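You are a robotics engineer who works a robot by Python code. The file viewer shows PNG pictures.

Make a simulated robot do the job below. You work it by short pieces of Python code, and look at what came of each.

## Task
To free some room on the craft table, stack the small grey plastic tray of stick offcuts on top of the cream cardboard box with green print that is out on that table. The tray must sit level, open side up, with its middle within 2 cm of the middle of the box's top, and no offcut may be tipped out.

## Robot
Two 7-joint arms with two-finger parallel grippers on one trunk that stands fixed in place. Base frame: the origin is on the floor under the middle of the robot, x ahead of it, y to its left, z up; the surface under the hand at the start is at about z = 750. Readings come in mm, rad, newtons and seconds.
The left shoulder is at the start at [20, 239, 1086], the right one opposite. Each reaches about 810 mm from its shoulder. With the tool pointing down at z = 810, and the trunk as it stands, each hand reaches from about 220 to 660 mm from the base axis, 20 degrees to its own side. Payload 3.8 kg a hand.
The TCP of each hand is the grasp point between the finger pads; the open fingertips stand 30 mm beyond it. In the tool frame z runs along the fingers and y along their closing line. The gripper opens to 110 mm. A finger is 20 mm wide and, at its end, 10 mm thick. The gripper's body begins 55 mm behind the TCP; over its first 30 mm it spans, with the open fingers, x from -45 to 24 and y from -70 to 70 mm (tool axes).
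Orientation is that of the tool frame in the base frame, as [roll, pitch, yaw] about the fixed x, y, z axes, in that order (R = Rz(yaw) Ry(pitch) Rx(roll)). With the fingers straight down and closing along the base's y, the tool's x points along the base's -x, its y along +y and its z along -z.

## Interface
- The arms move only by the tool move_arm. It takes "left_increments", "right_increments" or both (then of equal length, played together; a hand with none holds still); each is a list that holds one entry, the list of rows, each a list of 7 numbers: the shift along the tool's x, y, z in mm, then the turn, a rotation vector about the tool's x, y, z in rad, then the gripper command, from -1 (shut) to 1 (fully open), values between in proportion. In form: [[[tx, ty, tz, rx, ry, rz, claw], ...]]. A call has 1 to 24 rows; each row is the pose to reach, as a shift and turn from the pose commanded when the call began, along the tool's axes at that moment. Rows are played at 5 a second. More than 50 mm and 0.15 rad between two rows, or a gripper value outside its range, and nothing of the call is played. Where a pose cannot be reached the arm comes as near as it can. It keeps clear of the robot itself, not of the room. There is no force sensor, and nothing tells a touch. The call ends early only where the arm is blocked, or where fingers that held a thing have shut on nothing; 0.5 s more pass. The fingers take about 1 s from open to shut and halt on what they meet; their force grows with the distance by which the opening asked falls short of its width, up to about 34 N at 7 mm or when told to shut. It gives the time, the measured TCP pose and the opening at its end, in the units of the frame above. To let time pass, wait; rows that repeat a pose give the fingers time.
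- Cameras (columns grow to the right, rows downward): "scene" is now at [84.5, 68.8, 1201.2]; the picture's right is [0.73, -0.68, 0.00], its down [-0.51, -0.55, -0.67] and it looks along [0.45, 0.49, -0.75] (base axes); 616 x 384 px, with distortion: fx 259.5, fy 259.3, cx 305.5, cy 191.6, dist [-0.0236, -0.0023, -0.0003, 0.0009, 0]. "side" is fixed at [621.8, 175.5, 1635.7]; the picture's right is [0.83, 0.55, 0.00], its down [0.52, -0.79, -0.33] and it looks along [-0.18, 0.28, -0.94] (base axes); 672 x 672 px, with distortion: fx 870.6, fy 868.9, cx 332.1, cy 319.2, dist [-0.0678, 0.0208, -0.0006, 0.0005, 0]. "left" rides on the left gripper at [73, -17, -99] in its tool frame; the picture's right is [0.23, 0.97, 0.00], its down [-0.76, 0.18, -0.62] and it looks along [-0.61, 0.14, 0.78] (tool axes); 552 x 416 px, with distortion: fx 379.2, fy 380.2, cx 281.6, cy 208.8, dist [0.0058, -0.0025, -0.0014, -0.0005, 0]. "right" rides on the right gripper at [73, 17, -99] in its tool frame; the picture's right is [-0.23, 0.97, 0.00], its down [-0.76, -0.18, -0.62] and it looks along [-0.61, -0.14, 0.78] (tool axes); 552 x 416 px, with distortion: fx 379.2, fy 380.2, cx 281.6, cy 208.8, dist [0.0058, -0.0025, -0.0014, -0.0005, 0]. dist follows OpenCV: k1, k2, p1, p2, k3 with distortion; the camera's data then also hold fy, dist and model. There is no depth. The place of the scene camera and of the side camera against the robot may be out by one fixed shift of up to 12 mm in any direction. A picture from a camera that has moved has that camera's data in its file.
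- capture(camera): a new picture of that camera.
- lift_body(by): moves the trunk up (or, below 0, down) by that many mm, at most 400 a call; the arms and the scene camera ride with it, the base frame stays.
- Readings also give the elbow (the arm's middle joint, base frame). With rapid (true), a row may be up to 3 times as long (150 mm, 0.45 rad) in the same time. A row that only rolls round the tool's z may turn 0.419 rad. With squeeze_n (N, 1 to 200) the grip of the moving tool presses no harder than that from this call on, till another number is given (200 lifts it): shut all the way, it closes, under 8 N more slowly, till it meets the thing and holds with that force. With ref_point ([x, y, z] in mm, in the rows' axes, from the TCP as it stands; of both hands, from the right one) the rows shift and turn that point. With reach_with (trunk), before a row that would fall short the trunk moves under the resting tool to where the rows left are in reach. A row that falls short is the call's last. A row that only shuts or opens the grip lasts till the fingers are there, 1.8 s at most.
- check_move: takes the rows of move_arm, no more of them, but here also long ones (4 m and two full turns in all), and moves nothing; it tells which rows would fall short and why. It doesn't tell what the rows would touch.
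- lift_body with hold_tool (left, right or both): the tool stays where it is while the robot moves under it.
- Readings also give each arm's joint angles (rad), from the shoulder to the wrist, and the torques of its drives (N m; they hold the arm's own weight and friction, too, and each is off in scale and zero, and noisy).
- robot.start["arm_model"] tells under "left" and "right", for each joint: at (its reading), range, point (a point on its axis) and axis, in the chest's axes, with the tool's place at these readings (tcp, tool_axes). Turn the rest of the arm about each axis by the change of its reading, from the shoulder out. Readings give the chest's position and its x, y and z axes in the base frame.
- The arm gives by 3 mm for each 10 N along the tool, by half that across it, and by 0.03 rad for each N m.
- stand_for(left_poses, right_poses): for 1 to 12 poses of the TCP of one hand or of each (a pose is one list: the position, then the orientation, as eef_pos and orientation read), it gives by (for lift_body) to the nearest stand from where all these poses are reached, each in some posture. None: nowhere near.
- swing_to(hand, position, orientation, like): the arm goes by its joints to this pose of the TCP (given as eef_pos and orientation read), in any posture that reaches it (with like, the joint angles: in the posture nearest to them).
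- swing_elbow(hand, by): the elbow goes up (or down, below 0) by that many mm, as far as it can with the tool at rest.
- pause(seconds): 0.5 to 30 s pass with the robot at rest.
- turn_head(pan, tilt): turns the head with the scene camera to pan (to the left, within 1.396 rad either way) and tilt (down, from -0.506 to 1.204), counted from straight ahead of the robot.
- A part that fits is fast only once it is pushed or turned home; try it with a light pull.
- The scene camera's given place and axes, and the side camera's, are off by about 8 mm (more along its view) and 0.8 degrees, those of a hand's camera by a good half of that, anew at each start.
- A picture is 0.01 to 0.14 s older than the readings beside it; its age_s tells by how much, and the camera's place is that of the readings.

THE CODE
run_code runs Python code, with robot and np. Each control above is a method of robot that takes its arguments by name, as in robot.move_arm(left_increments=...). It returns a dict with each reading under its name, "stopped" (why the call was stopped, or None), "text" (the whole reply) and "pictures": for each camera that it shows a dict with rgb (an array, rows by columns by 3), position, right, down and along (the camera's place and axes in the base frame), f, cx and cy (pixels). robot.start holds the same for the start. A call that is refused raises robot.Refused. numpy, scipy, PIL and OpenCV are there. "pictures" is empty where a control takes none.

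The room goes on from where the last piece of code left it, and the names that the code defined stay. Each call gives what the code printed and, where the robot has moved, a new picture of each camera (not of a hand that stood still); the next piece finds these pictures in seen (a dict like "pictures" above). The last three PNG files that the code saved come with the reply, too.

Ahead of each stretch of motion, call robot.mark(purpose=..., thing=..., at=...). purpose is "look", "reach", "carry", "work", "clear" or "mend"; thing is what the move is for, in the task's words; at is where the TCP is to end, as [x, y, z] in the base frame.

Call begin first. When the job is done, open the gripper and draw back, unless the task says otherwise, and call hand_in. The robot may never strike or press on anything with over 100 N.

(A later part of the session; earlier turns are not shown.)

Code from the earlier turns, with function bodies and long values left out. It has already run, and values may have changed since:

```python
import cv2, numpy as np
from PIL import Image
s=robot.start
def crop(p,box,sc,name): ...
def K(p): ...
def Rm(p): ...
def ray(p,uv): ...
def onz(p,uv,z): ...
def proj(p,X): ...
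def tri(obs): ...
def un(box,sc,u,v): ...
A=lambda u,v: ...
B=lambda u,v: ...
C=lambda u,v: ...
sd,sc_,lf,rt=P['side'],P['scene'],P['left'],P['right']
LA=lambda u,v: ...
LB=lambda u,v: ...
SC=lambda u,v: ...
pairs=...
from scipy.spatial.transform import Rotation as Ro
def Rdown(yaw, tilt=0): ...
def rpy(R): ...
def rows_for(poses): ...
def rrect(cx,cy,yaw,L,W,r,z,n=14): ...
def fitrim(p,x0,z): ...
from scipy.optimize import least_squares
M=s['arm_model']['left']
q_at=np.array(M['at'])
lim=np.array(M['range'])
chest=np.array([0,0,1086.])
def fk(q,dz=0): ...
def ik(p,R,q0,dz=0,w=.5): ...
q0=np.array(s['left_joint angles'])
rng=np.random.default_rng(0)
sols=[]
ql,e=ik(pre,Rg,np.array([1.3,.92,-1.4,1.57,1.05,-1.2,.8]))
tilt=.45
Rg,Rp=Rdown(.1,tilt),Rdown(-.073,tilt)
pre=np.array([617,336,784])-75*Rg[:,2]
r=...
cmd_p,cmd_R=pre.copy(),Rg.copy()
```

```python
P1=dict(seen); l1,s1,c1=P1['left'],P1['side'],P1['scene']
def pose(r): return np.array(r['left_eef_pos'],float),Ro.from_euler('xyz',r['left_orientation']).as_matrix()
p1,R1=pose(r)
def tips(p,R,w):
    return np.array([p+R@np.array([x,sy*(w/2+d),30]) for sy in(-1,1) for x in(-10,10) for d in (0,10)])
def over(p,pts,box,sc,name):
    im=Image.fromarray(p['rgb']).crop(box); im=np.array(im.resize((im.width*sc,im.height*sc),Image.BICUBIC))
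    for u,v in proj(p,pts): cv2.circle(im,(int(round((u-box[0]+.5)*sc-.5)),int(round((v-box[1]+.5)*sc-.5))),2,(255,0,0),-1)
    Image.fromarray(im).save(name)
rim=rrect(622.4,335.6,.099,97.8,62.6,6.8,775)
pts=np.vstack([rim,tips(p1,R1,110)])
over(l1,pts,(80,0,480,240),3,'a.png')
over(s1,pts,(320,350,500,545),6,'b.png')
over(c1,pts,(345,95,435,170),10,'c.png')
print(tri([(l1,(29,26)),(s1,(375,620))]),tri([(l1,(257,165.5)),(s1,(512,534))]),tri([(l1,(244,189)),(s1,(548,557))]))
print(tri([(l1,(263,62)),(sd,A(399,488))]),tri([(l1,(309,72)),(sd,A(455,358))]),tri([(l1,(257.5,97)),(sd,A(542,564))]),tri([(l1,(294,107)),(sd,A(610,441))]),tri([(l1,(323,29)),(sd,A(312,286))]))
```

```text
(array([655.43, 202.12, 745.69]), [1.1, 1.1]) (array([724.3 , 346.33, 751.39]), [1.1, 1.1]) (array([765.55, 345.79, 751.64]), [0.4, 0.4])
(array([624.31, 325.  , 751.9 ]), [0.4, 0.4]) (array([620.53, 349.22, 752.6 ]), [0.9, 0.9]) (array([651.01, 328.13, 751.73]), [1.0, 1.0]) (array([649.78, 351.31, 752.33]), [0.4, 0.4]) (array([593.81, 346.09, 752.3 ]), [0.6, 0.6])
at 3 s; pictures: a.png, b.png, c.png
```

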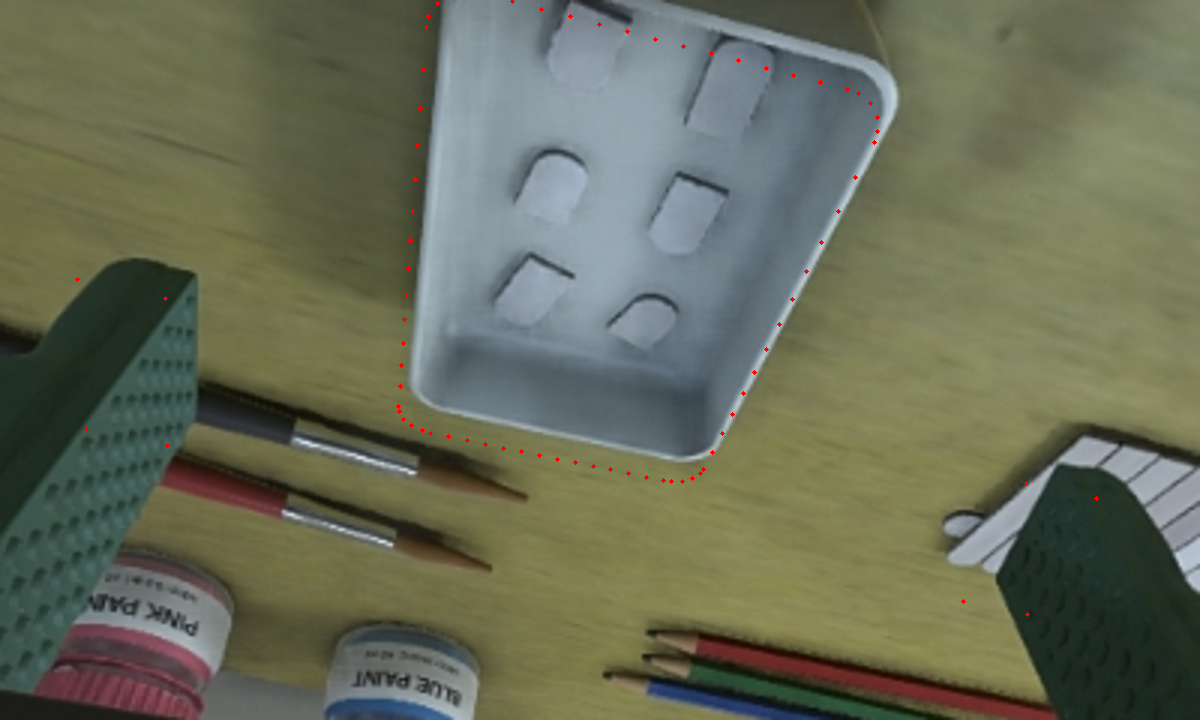

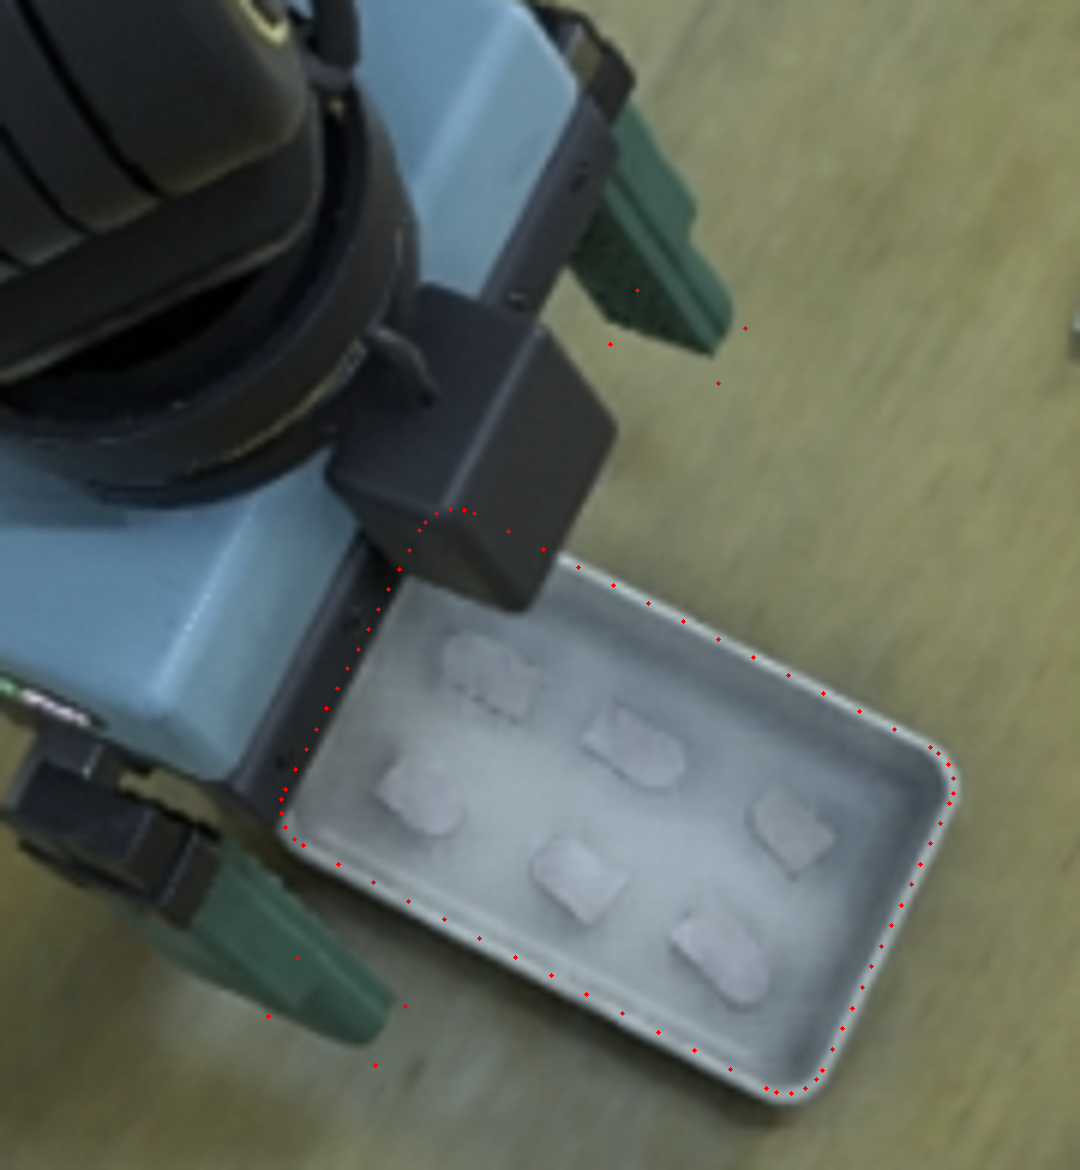

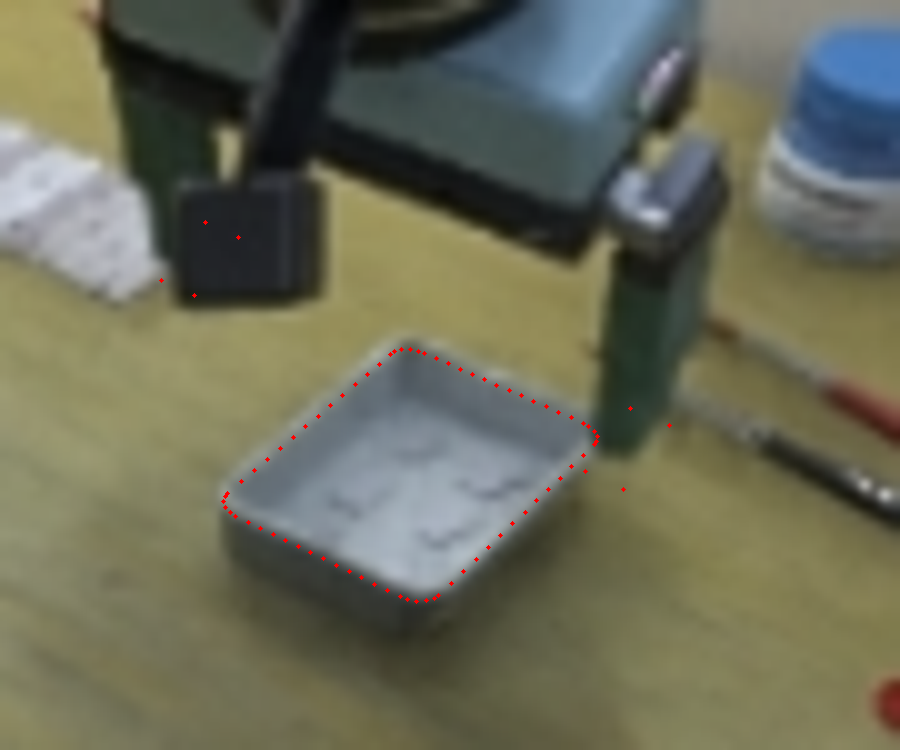

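```python
a3=lambda u,v:un((80,0),3,u,v); b6=lambda u,v:un((320,350),6,u,v); c10=lambda u,v:un((345,95),10,u,v)
T=lambda x,y,z=30:p1+R1@np.array([x,y,z])
known=[('L',l1,a3(196,272),T(10,-55),1.5),('L',l1,a3(197,420),T(-10,-55),1.5),('L',l1,a3(1058,465),T(10,55),1.5),('L',l1,a3(997,577),T(-10,55),1.5),
 ('S',s1,b6(608,320),T(10,55),1),('S',s1,b6(713,356),T(-10,55),1),('S',s1,b6(394,995),T(-10,-55),1.5),('C',c1,c10(594,447),T(10,-55),1)]
feat={
 'b1':[('S',sd,B(132,329)),('C',sc_,C(155,224)),('L',lf,LA(480,374))],
 'b2':[('S',sd,B(712,724)),('C',sc_,C(351,141))],
 'b3':[('S',sd,B(895,481)),('C',sc_,C(281,96))],
 'b4':[('S',sd,B(321,99)),('L',lf,LA(831,460))],
 'bb1':[('S',sd,B(108,436)),('C',sc_,C(158,295)),('L',lf,LA(422,197))],
 'red':[('L',l1,(29,26)),('S',sd,(375,620)),('C',sc_,(436.5,166))],
 'br1':[('L',l1,a3(527,497)),('S',sd,(512,534))],
 'br2':[('L',l1,a3(492,568)),('S',sd,(548,557))],
 'o1':[('L',l1,a3(553,188)),('S',sd,A(399,488))],
 'o2':[('L',l1,a3(688,216)),('S',sd,A(455,358))],
 'o3':[('L',l1,a3(533,292)),('S',sd,A(542,564))],
 'o4':[('L',l1,a3(645,322)),('S',sd,A(610,441))],
 'o5':[('L',l1,a3(730,90)),('S',sd,A(312,286))],
 'pr':[('L',l1,a3(647,633)),('S',sd,(592,522)),('C',sc_,C(832,211))],
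 'pg':[('L',l1,a3(643,657)),('S',sd,(610,528)),('C',sc_,C(848,196))],
 'pb':[('L',l1,a3(603,674)),('S',sd,(625,545)),('C',sc_,C(876,185))],
}
for i,(l,s_) in enumerate(pairs[3:]): feat['m%d'%i]=[('L',lf,l),('S',sd,s_)]
def corr(p,d):
    R=Rm(p); q=dict(p); q['position']=np.array(p['position'])+R@d[:3]; R2=R@Ro.from_rotvec(d[3:]/1000).as_matrix()
    q['right'],q['down'],q['along']=R2.T; return q
names=list(feat); X0=np.array([tri([(p,uv) for _,p,uv in feat[n]])[0] for n in names])
idx={'L':0,'S':6,'C':12}
sig=np.array([2.5,2.5,3.5,5,5,5]+[5,5,7,8,8,8]*2)
def res(x):
    o=[x[:18]/sig]; X=x[18:].reshape(-1,3)
    for c,p,uv,Xk,sg in known: o.append((proj(corr(p,x[idx[c]:idx[c]+6]),Xk)[0]-uv)/sg)
    for n,Xi in zip(names,X):
        for c,p,uv in feat[n]: o.append((proj(corr(p,x[idx[c]:idx[c]+6]),Xi)[0]-uv)/(1.2 if c=='L' else .7))
    return np.concatenate(o)
sol=least_squares(res,np.r_[np.zeros(18),X0.ravel()],loss='soft_l1')
D={c:sol.x[i:i+6] for c,i in idx.items()}; print(D,np.sqrt(np.mean(sol.fun**2)))
XF=dict(zip(names,sol.x[18:].reshape(-1,3)))
for n in names: print(n,XF[n])
for z in (770,772,774,776,778):
    print(z,fitrim(corr(sd,D['S']),[624,333,.1,97,63,7],z))
    print('   ',[onz(corr(l1,D['L']),a3(*uv),z) for uv in [(560,436),(760,33),(430,200),(815,250)]])
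```

```text
{'L': array([-3.73,  2.94,  0.61,  1.16, -1.78, -3.05]), 'S': array([0.  , 3.75, 6.52, 0.  , 2.5 , 1.57]), 'C': array([-0.31,  2.15, 10.81, -0.3 ,  4.81,  3.14])} 0.4076040297615805
b1 [483.72 579.71 790.51]
b2 [607.04 571.89 788.  ]
b3 [611.68 630.25 788.61]
b4 [488.23 638.4  790.52]
bb1 [484.4  578.78 749.63]
red [656.75 200.64 750.74]
br1 [725.53 342.55 755.39]
br2 [766.25 342.52 755.56]
o1 [626.69 322.53 755.11]
o2 [623.1  346.4  755.28]
o3 [653.09 325.24 755.24]
o4 [651.99 348.56 755.34]
o5 [596.68 343.34 755.31]
pr [786.93 396.82 753.5 ]
pg [804.96 401.42 753.3 ]
pb [825.36 394.86 753.15]
m0 [340.53 323.54 752.34]
m1 [336.75 365.31 753.62]
m2 [391.22 320.15 752.33]
m3 [361.06 412.56 750.06]
m4 [426.57 428.87 752.07]
m5 [425.97 366.21 752.48]
770 ([624.87, 334.96, 0.096, 97.496, 62.482, 6.761], np.float64(-164.60188829274225))
    [array([676.34, 339.38, 770.  ]), array([576.16, 339.83, 770.  ]), array([623.18, 302.42, 770.  ]), array([608.21, 364.33, 770.  ])]
772 ([624.868, 334.59, 0.096, 97.251, 62.334, 6.734], np.float64(-164.6011258052264))
    [array([673.58, 338.86, 772.  ]), array([574.81, 339.31, 772.  ]), array([621.17, 302.43, 772.  ]), array([606.41, 363.46, 772.  ])]
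774 ([624.833, 334.195, 0.097, 97.133, 62.167, 6.784], np.float64(-164.59724011036732))
    [array([670.81, 338.34, 774.  ]), array([573.46, 338.78, 774.  ]), array([619.16, 302.43, 774.  ]), array([604.61, 362.59, 774.  ])]
776 ([624.846, 333.791, 0.098, 97.027, 61.86, 7.324], np.float64(-164.4463197724561))
    [array([668.05, 337.82, 776.  ]), array([572.11, 338.26, 776.  ]), array([617.14, 302.43, 776.  ]), array([602.81, 361.72, 776.  ])]
778 ([624.839, 333.423, 0.098, 96.782, 61.719, 7.297], np.float64(-164.45074090052458))
    [array([665.29, 337.3 , 778.  ]), array([570.76, 337.73, 778.  ]), array([615.13, 302.44, 778.  ]), array([601.01, 360.85, 778.  ])]
at 3 s; pictures: none, as the robot has not moved
```

```python
def smooth(u): return u*u*(3-2*u)
def claw(w): return w/55-1
def go(poses,**kw):
    global cmd_p,cmd_R
    r=robot.move_arm(left_increments=[rows_for(poses)],**kw)
    cmd_p,cmd_R=np.array(poses[-1][0],float),poses[-1][1]
    print(r['stopped'],{k:r[k] for k in r if k.startswith('left_') or k=='time'}); return r
tray_c=np.array([624.6,334.2]); yaw_t=.097
Rg=Rdown(yaw_t,tilt)
G=np.r_[tray_c-7.5*np.array([np.cos(yaw_t),np.sin(yaw_t)]),785.5]
n=6
poses=[(cmd_p+(G-cmd_p)*smooth(i/n),Rg,claw(110-22*min(1,i/5))) for i in range(1,n+1)]
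chk=robot.check_move(left_increments=[rows_for(poses)])['text']; print(chk)
if 'short' not in chk or 'no row' in chk.lower():
    robot.mark(purpose="reach",thing="small grey plastic tray of stick offcuts",at=[float(v) for v in G])
    r2=go(poses+[(G,Rg,-1)],squeeze_n=12)
```

```text
every row is in reach
None {'time': 6.7, 'left_eef_pos': [617.6, 333.5, 785.0], 'left_orientation': [3.141, 0.446, -3.043], 'left_gripper_width': 64.2, 'left_joint angles': [1.197, 0.745, -1.344, 1.244, 1.051, -1.089, 0.663], 'left_joint torques': [18.17, 3.52, 9.47, 0.84, -0.24, 0.31, -0.01], 'left_elbow': [262.2, 438.1, 998.5]}
at 7 s; pictures: scene, left, side
```

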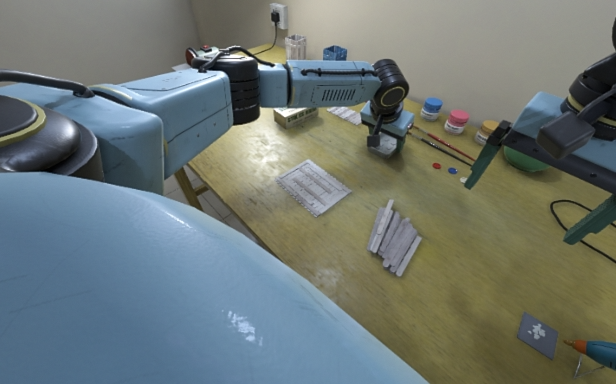

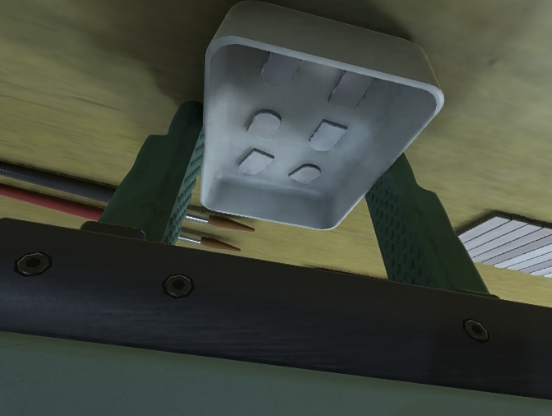

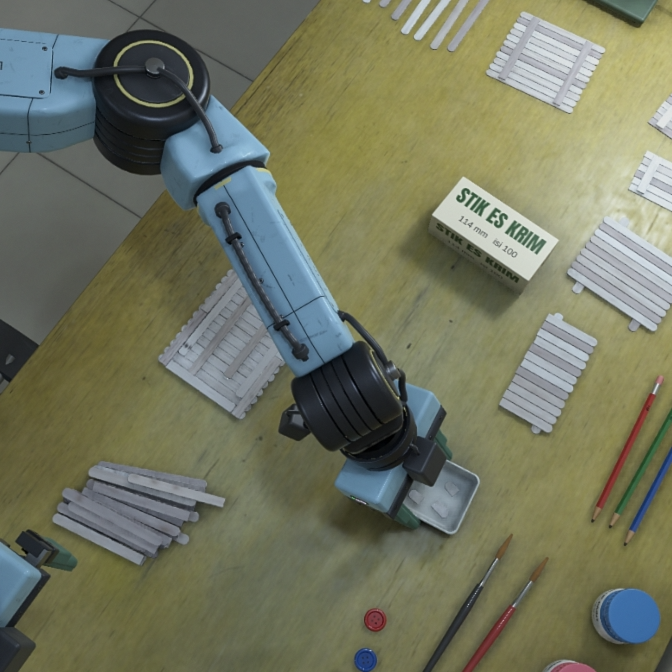

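```python
P2=dict(seen)
sdc=corr(sd,D['S'])
bc=np.array([onz(sdc,B(*uv),790) for uv in [(132,329),(712,724),(895,481),(321,99)]]); box_c=bc.mean(0)
d=(bc[1]-bc[0])+(bc[2]-bc[3]); yaw_b=float(np.arctan2(d[1],d[0])); print(bc,box_c,yaw_b)
Rp=Rdown(yaw_b,tilt)
PL=np.r_[box_c[:2]-7.2*np.array([np.cos(yaw_b),np.sin(yaw_b)]),G[2]+40]
H=PL+[0,0,16]
ctrl=[G,G+[0,0,105],H+[0,0,55],H]
uu=np.linspace(0,1,400)[:,None]
cur=(1-uu)**3*ctrl[0]+3*uu*(1-uu)**2*ctrl[1]+3*uu**2*(1-uu)*ctrl[2]+uu**3*ctrl[3]
sl=np.r_[0,np.cumsum(np.linalg.norm(np.diff(cur,axis=0),axis=1))]
n=18; poses=[]
for i in range(1,n+1):
    p=np.array([np.interp(smooth(i/n)*sl[-1],sl,cur[:,k]) for k in range(3)])
    f=(p[1]-G[1])/(H[1]-G[1]); poses.append((p,Rdown(yaw_t+(yaw_b-yaw_t)*f,tilt),-1))
print(np.array([p for p,_,_ in poses]).round())
chk=robot.check_move(left_increments=[rows_for(poses+[(PL,Rp,-1)])])['text']; print(chk)
if chk.startswith('every row'):
    robot.mark(purpose="carry",thing="small grey plastic tray of stick offcuts",at=[float(v) for v in H])
    r3=go(poses)
```

```text
[[483.57 580.06 790.  ]
 [607.13 570.85 790.  ]
 [611.66 629.56 790.  ]
 [488.12 638.8  790.  ]] [547.62 604.82 790.  ] -0.07454009225383165
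[[617. 334. 788.]
 [617. 335. 797.]
 [616. 339. 809.]
 [613. 348. 824.]
 [609. 363. 838.]
 [603. 383. 850.]
 [597. 405. 859.]
 [590. 431. 867.]
 [582. 457. 872.]
 [575. 483. 875.]
 [567. 509. 876.]
 [561. 534. 875.]
 [554. 557. 872.]
 [549. 576. 867.]
 [544. 592. 860.]
 [541. 602. 852.]
 [541. 605. 844.]
 [540. 605. 842.]]
every row is in reach
None {'time': 10.7, 'left_eef_pos': [540.5, 605.1, 842.6], 'left_orientation': [-3.14, 0.449, 3.066], 'left_gripper_width': 64.2, 'left_joint angles': [1.199, 1.129, -1.203, 0.935, 1.571, -1.077, -0.333], 'left_joint torques': [14.05, 7.95, 8.18, 0.57, 0.13, 0.44, 0.03], 'left_elbow': [172.9, 516.2, 1037.2]}
at 11 s; pictures: scene, left, side
```

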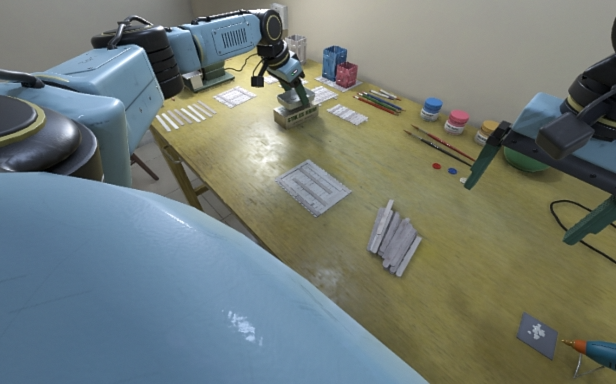

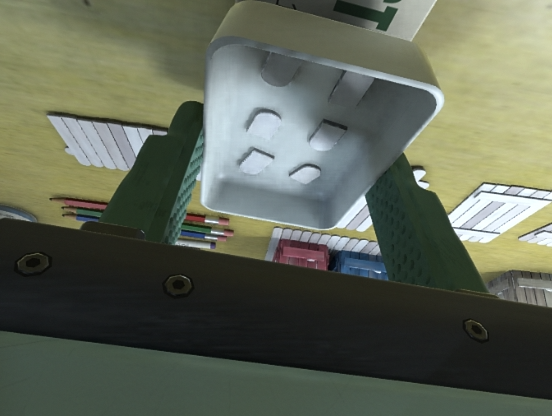

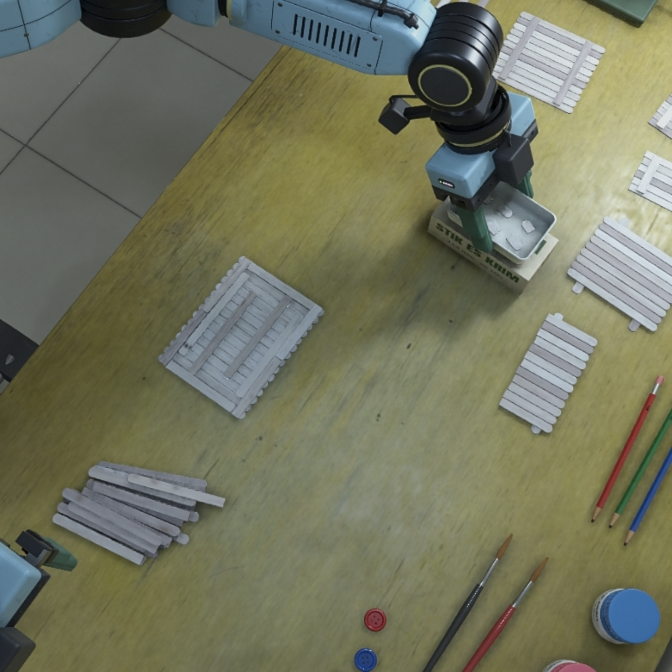

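```python
P3=dict(seen); p3,R3=pose(r3); p2,R2=pose(r2)
rim0=rrect(624.8,334.4,.097,97.2,62.3,6.8,772)
rim3=(rim0-p2)@R2@R3.T+p3
edge=np.vstack([np.linspace(bc[i],bc[(i+1)%4],25) for i in range(4)])
l3=corr(P3['left'],D['L'])
over(l3,np.vstack([rim3,edge]),(170,0,470,240),4,'a.png')
over(corr(P3['side'],D['S']),np.vstack([rim3,edge]),(410,160,580,320),6,'b.png')
over(corr(P3['scene'],D['C']),np.vstack([rim3,edge]),(255,65,340,140),10,'c.png')
```

```text
at 11 s; pictures: a.png, b.png, c.png
```

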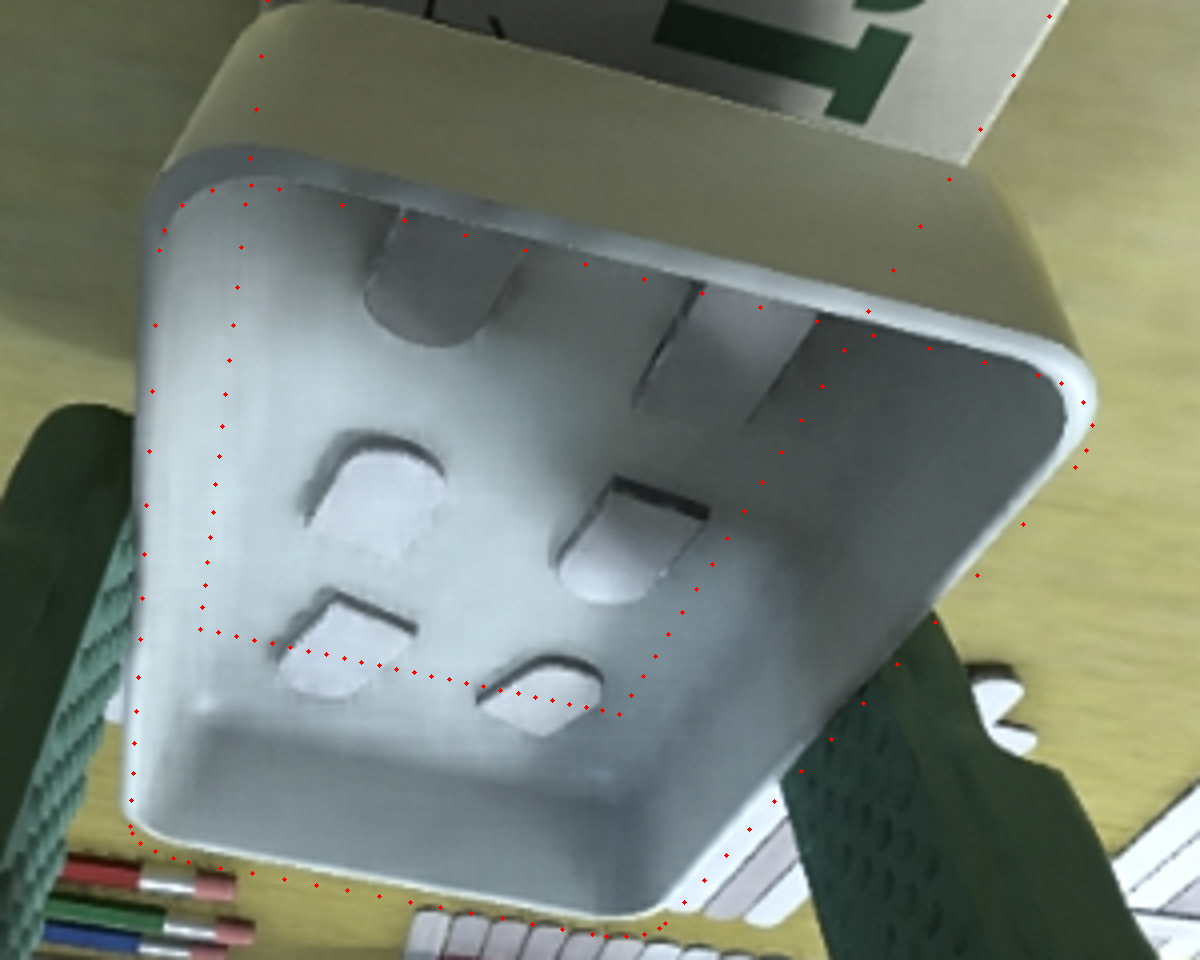

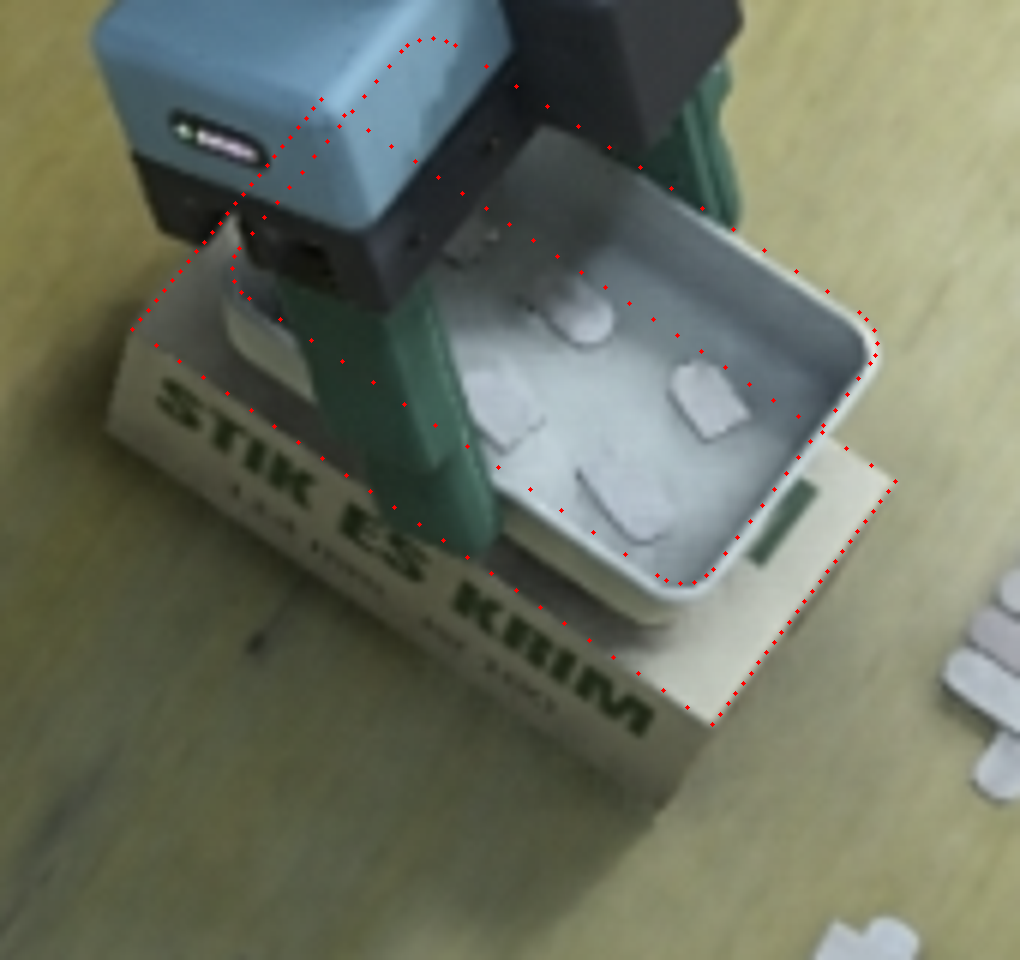

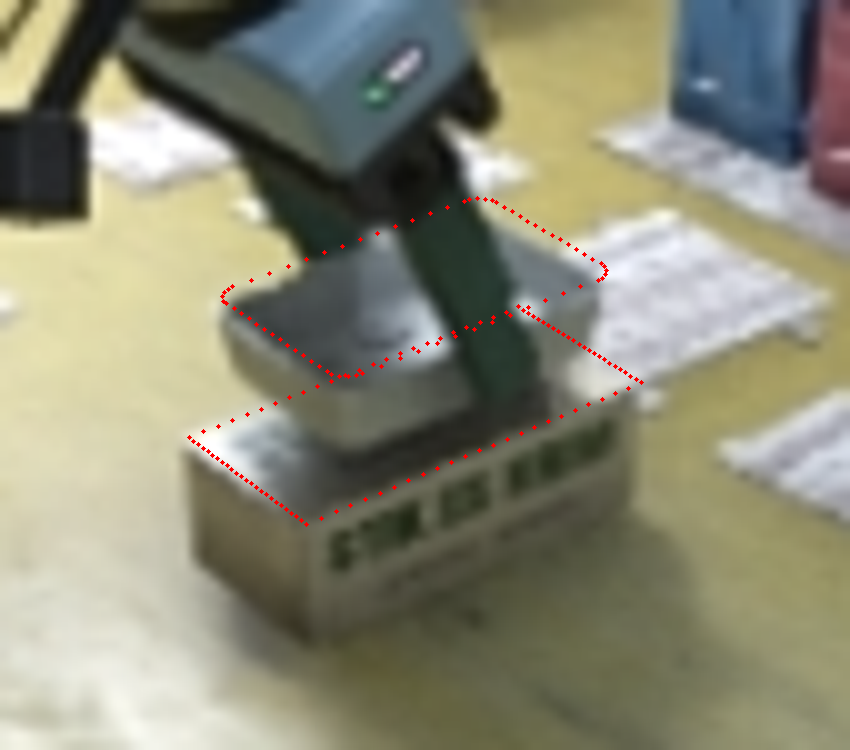

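```python
PL2=np.array([PL[0]+.5,PL[1]+.5,824.0])
n=4; poses=[(cmd_p+(PL2-cmd_p)*smooth(i/n),Rp,-1) for i in range(1,n+1)]
robot.mark(purpose="carry",thing="small grey plastic tray of stick offcuts",at=[float(v) for v in PL2])
r4=go(poses)
l4=robot.capture(camera='left')['pictures']['left']; c4=robot.capture(camera='scene')['pictures']['scene']
crop(l4,(170,0,470,240),4,'a.png'); crop(c4,(255,65,340,140),10,'c.png')
```

```text
None {'time': 11.7, 'left_eef_pos': [540.2, 605.0, 826.5], 'left_orientation': [-3.14, 0.45, 3.065], 'left_gripper_width': 64.2, 'left_joint angles': [1.169, 1.114, -1.199, 0.909, 1.58, -1.045, -0.353], 'left_joint torques': [11.82, 6.04, 6.83, 0.03, 0.22, 0.24, -0.02], 'left_elbow': [180.9, 514.8, 1030.7]}
at 12 s; pictures: scene, left, side, a.png, c.png
```

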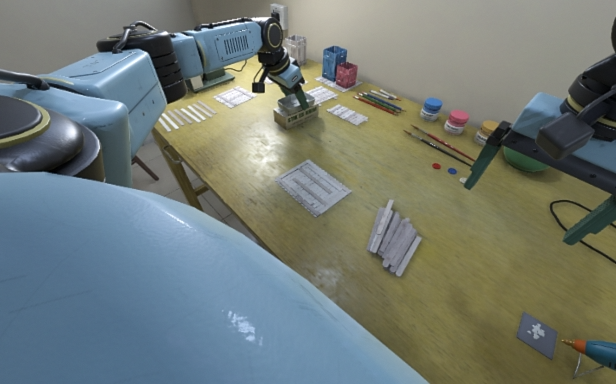

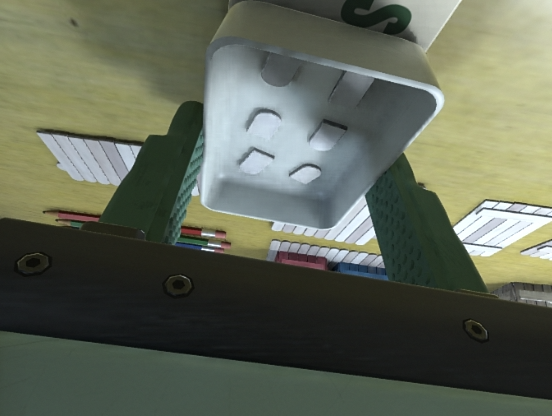

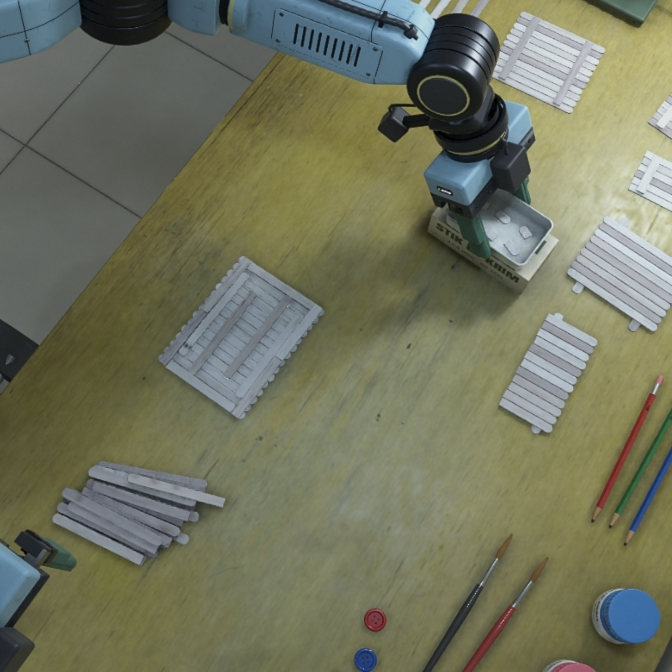

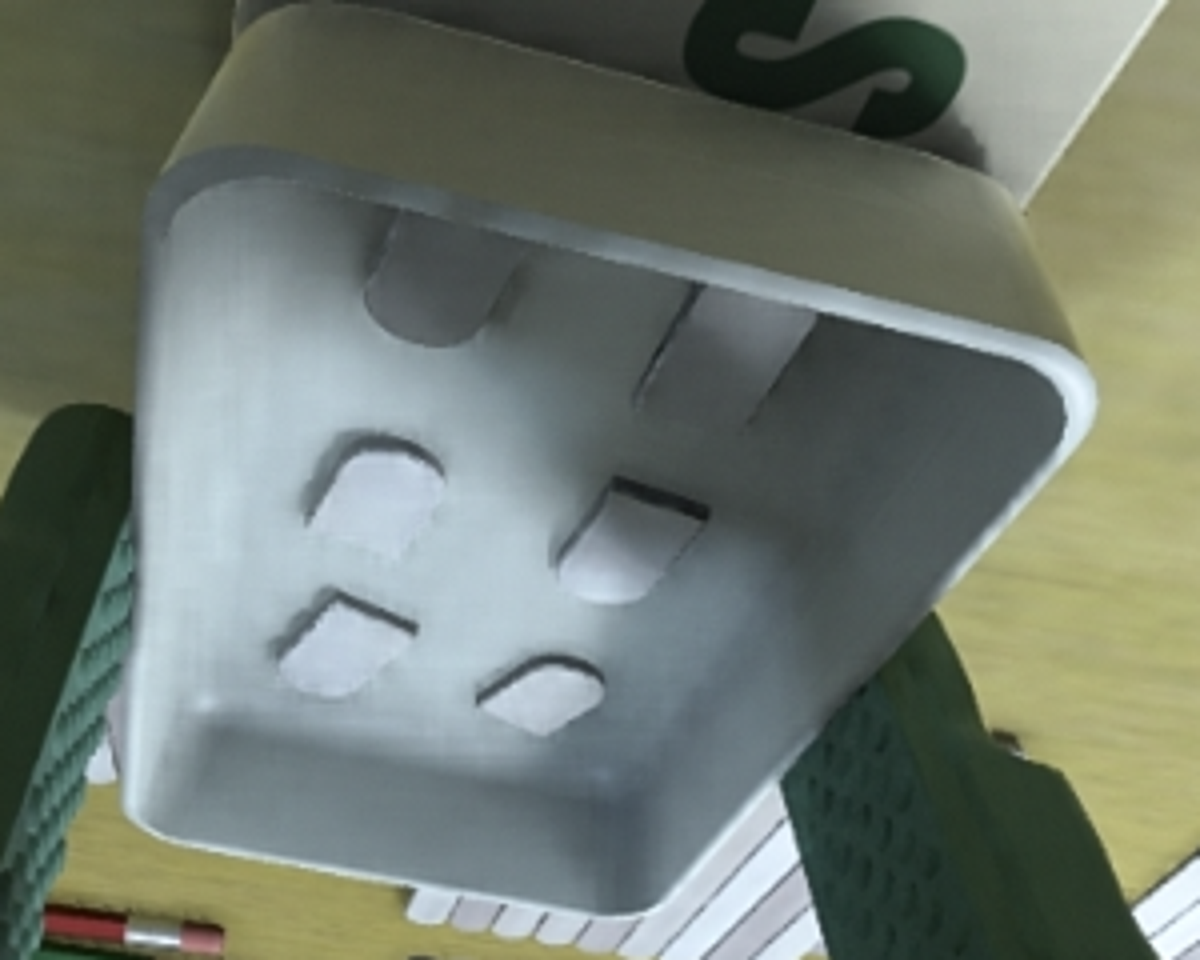

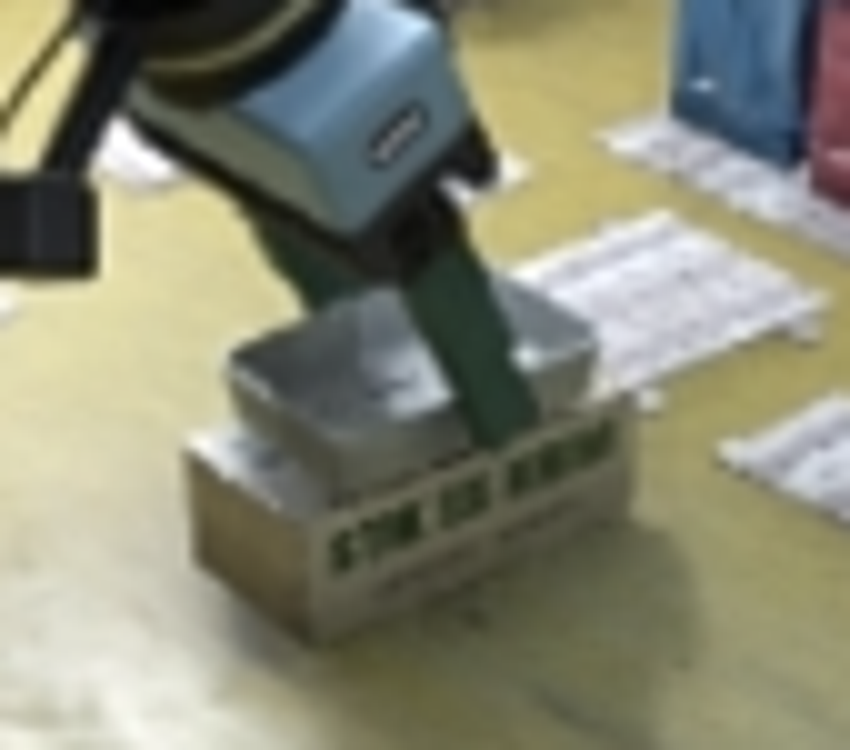

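```python
E=PL2-130*Rp[:,2]
n=6; poses=[(PL2,Rp,claw(92))]+[(PL2+(E-PL2)*smooth(i/n),Rp,claw(92+18*i/n)) for i in range(1,n+1)]
chk=robot.check_move(left_increments=[rows_for(poses)])['text']; print(chk)
if chk.startswith('every row'):
    robot.mark(purpose="clear",thing="small grey plastic tray of stick offcuts",at=[float(v) for v in E])
    r5=go(poses)
s5=robot.capture(camera='side')['pictures']['side']; c5=robot.capture(camera='scene')['pictures']['scene']
rimf=rrect(box_c[0],box_c[1],yaw_b,97.2,62.3,6.8,812)
over(corr(s5,D['S']),np.vstack([rimf,edge]),(410,160,580,320),6,'b.png'); crop(c5,(255,65,340,140),10,'c.png')
print(fitrim(corr(s5,D['S']),[box_c[0],box_c[1],yaw_b,97,62.3,7],812),box_c)
```

```text
every row is in reach
None {'time': 13.7, 'left_eef_pos': [484.8, 610.3, 941.8], 'left_orientation': [-3.141, 0.447, 3.071], 'left_gripper_width': 109.7, 'left_joint angles': [1.283, 1.356, -1.11, 1.248, 1.546, -1.283, -0.209], 'left_joint torques': [11.57, 5.13, 10.03, 0.16, 0.13, 0.28, -0.04], 'left_elbow': [115.5, 549.5, 1071.3]}
([548.53, 605.291, -0.072, 97.72, 61.781, 6.28], np.float64(-182.21339636093984)) [547.62 604.82 790.  ]
at 14 s; pictures: scene, left, side, b.png, c.png
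```

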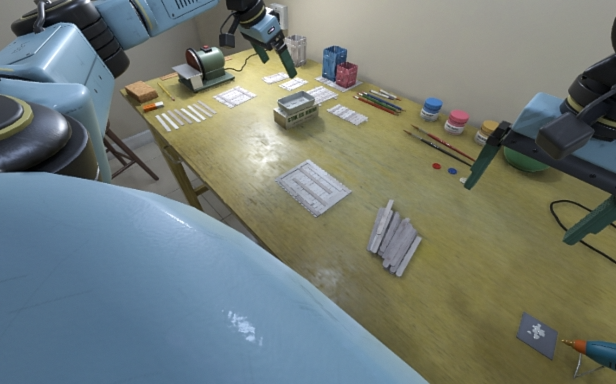

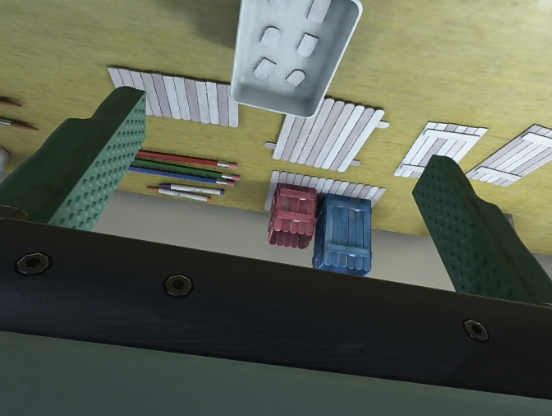

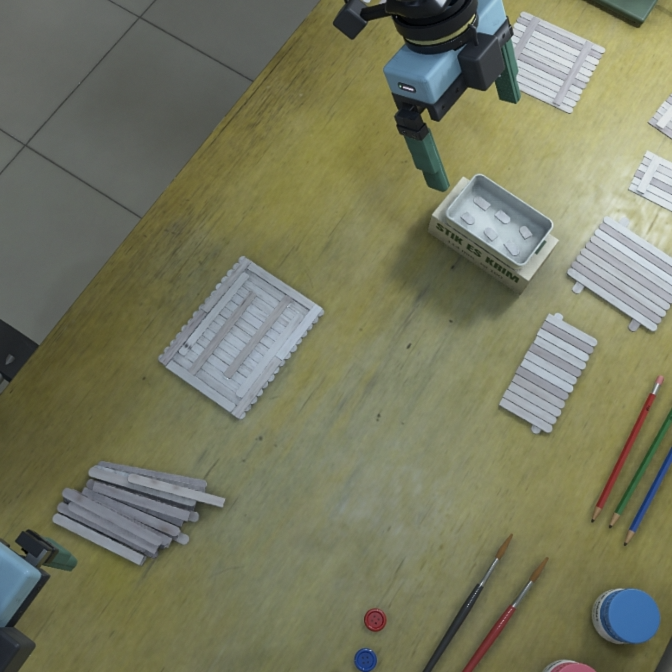

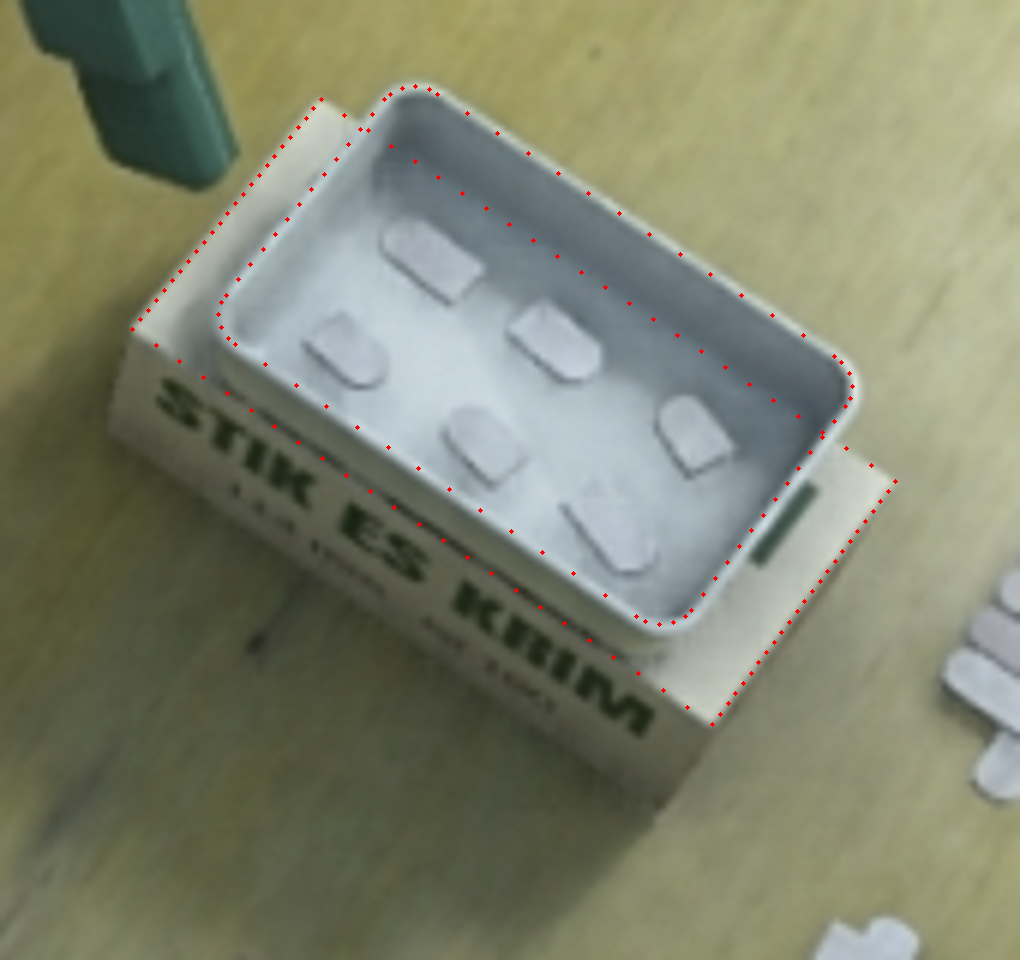

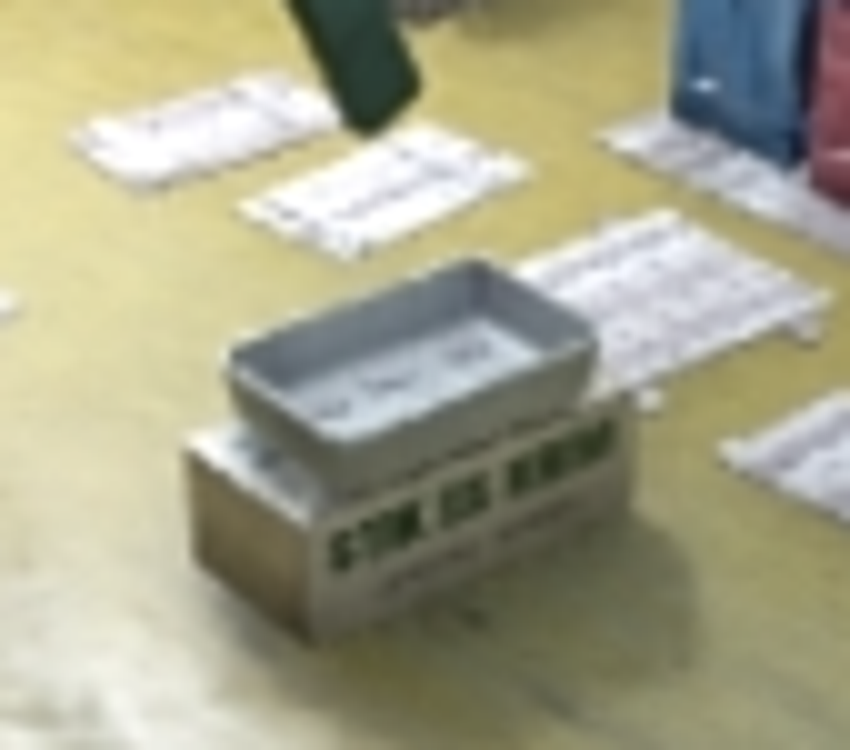

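Request:
hand_in()

```text
Handed in.
```

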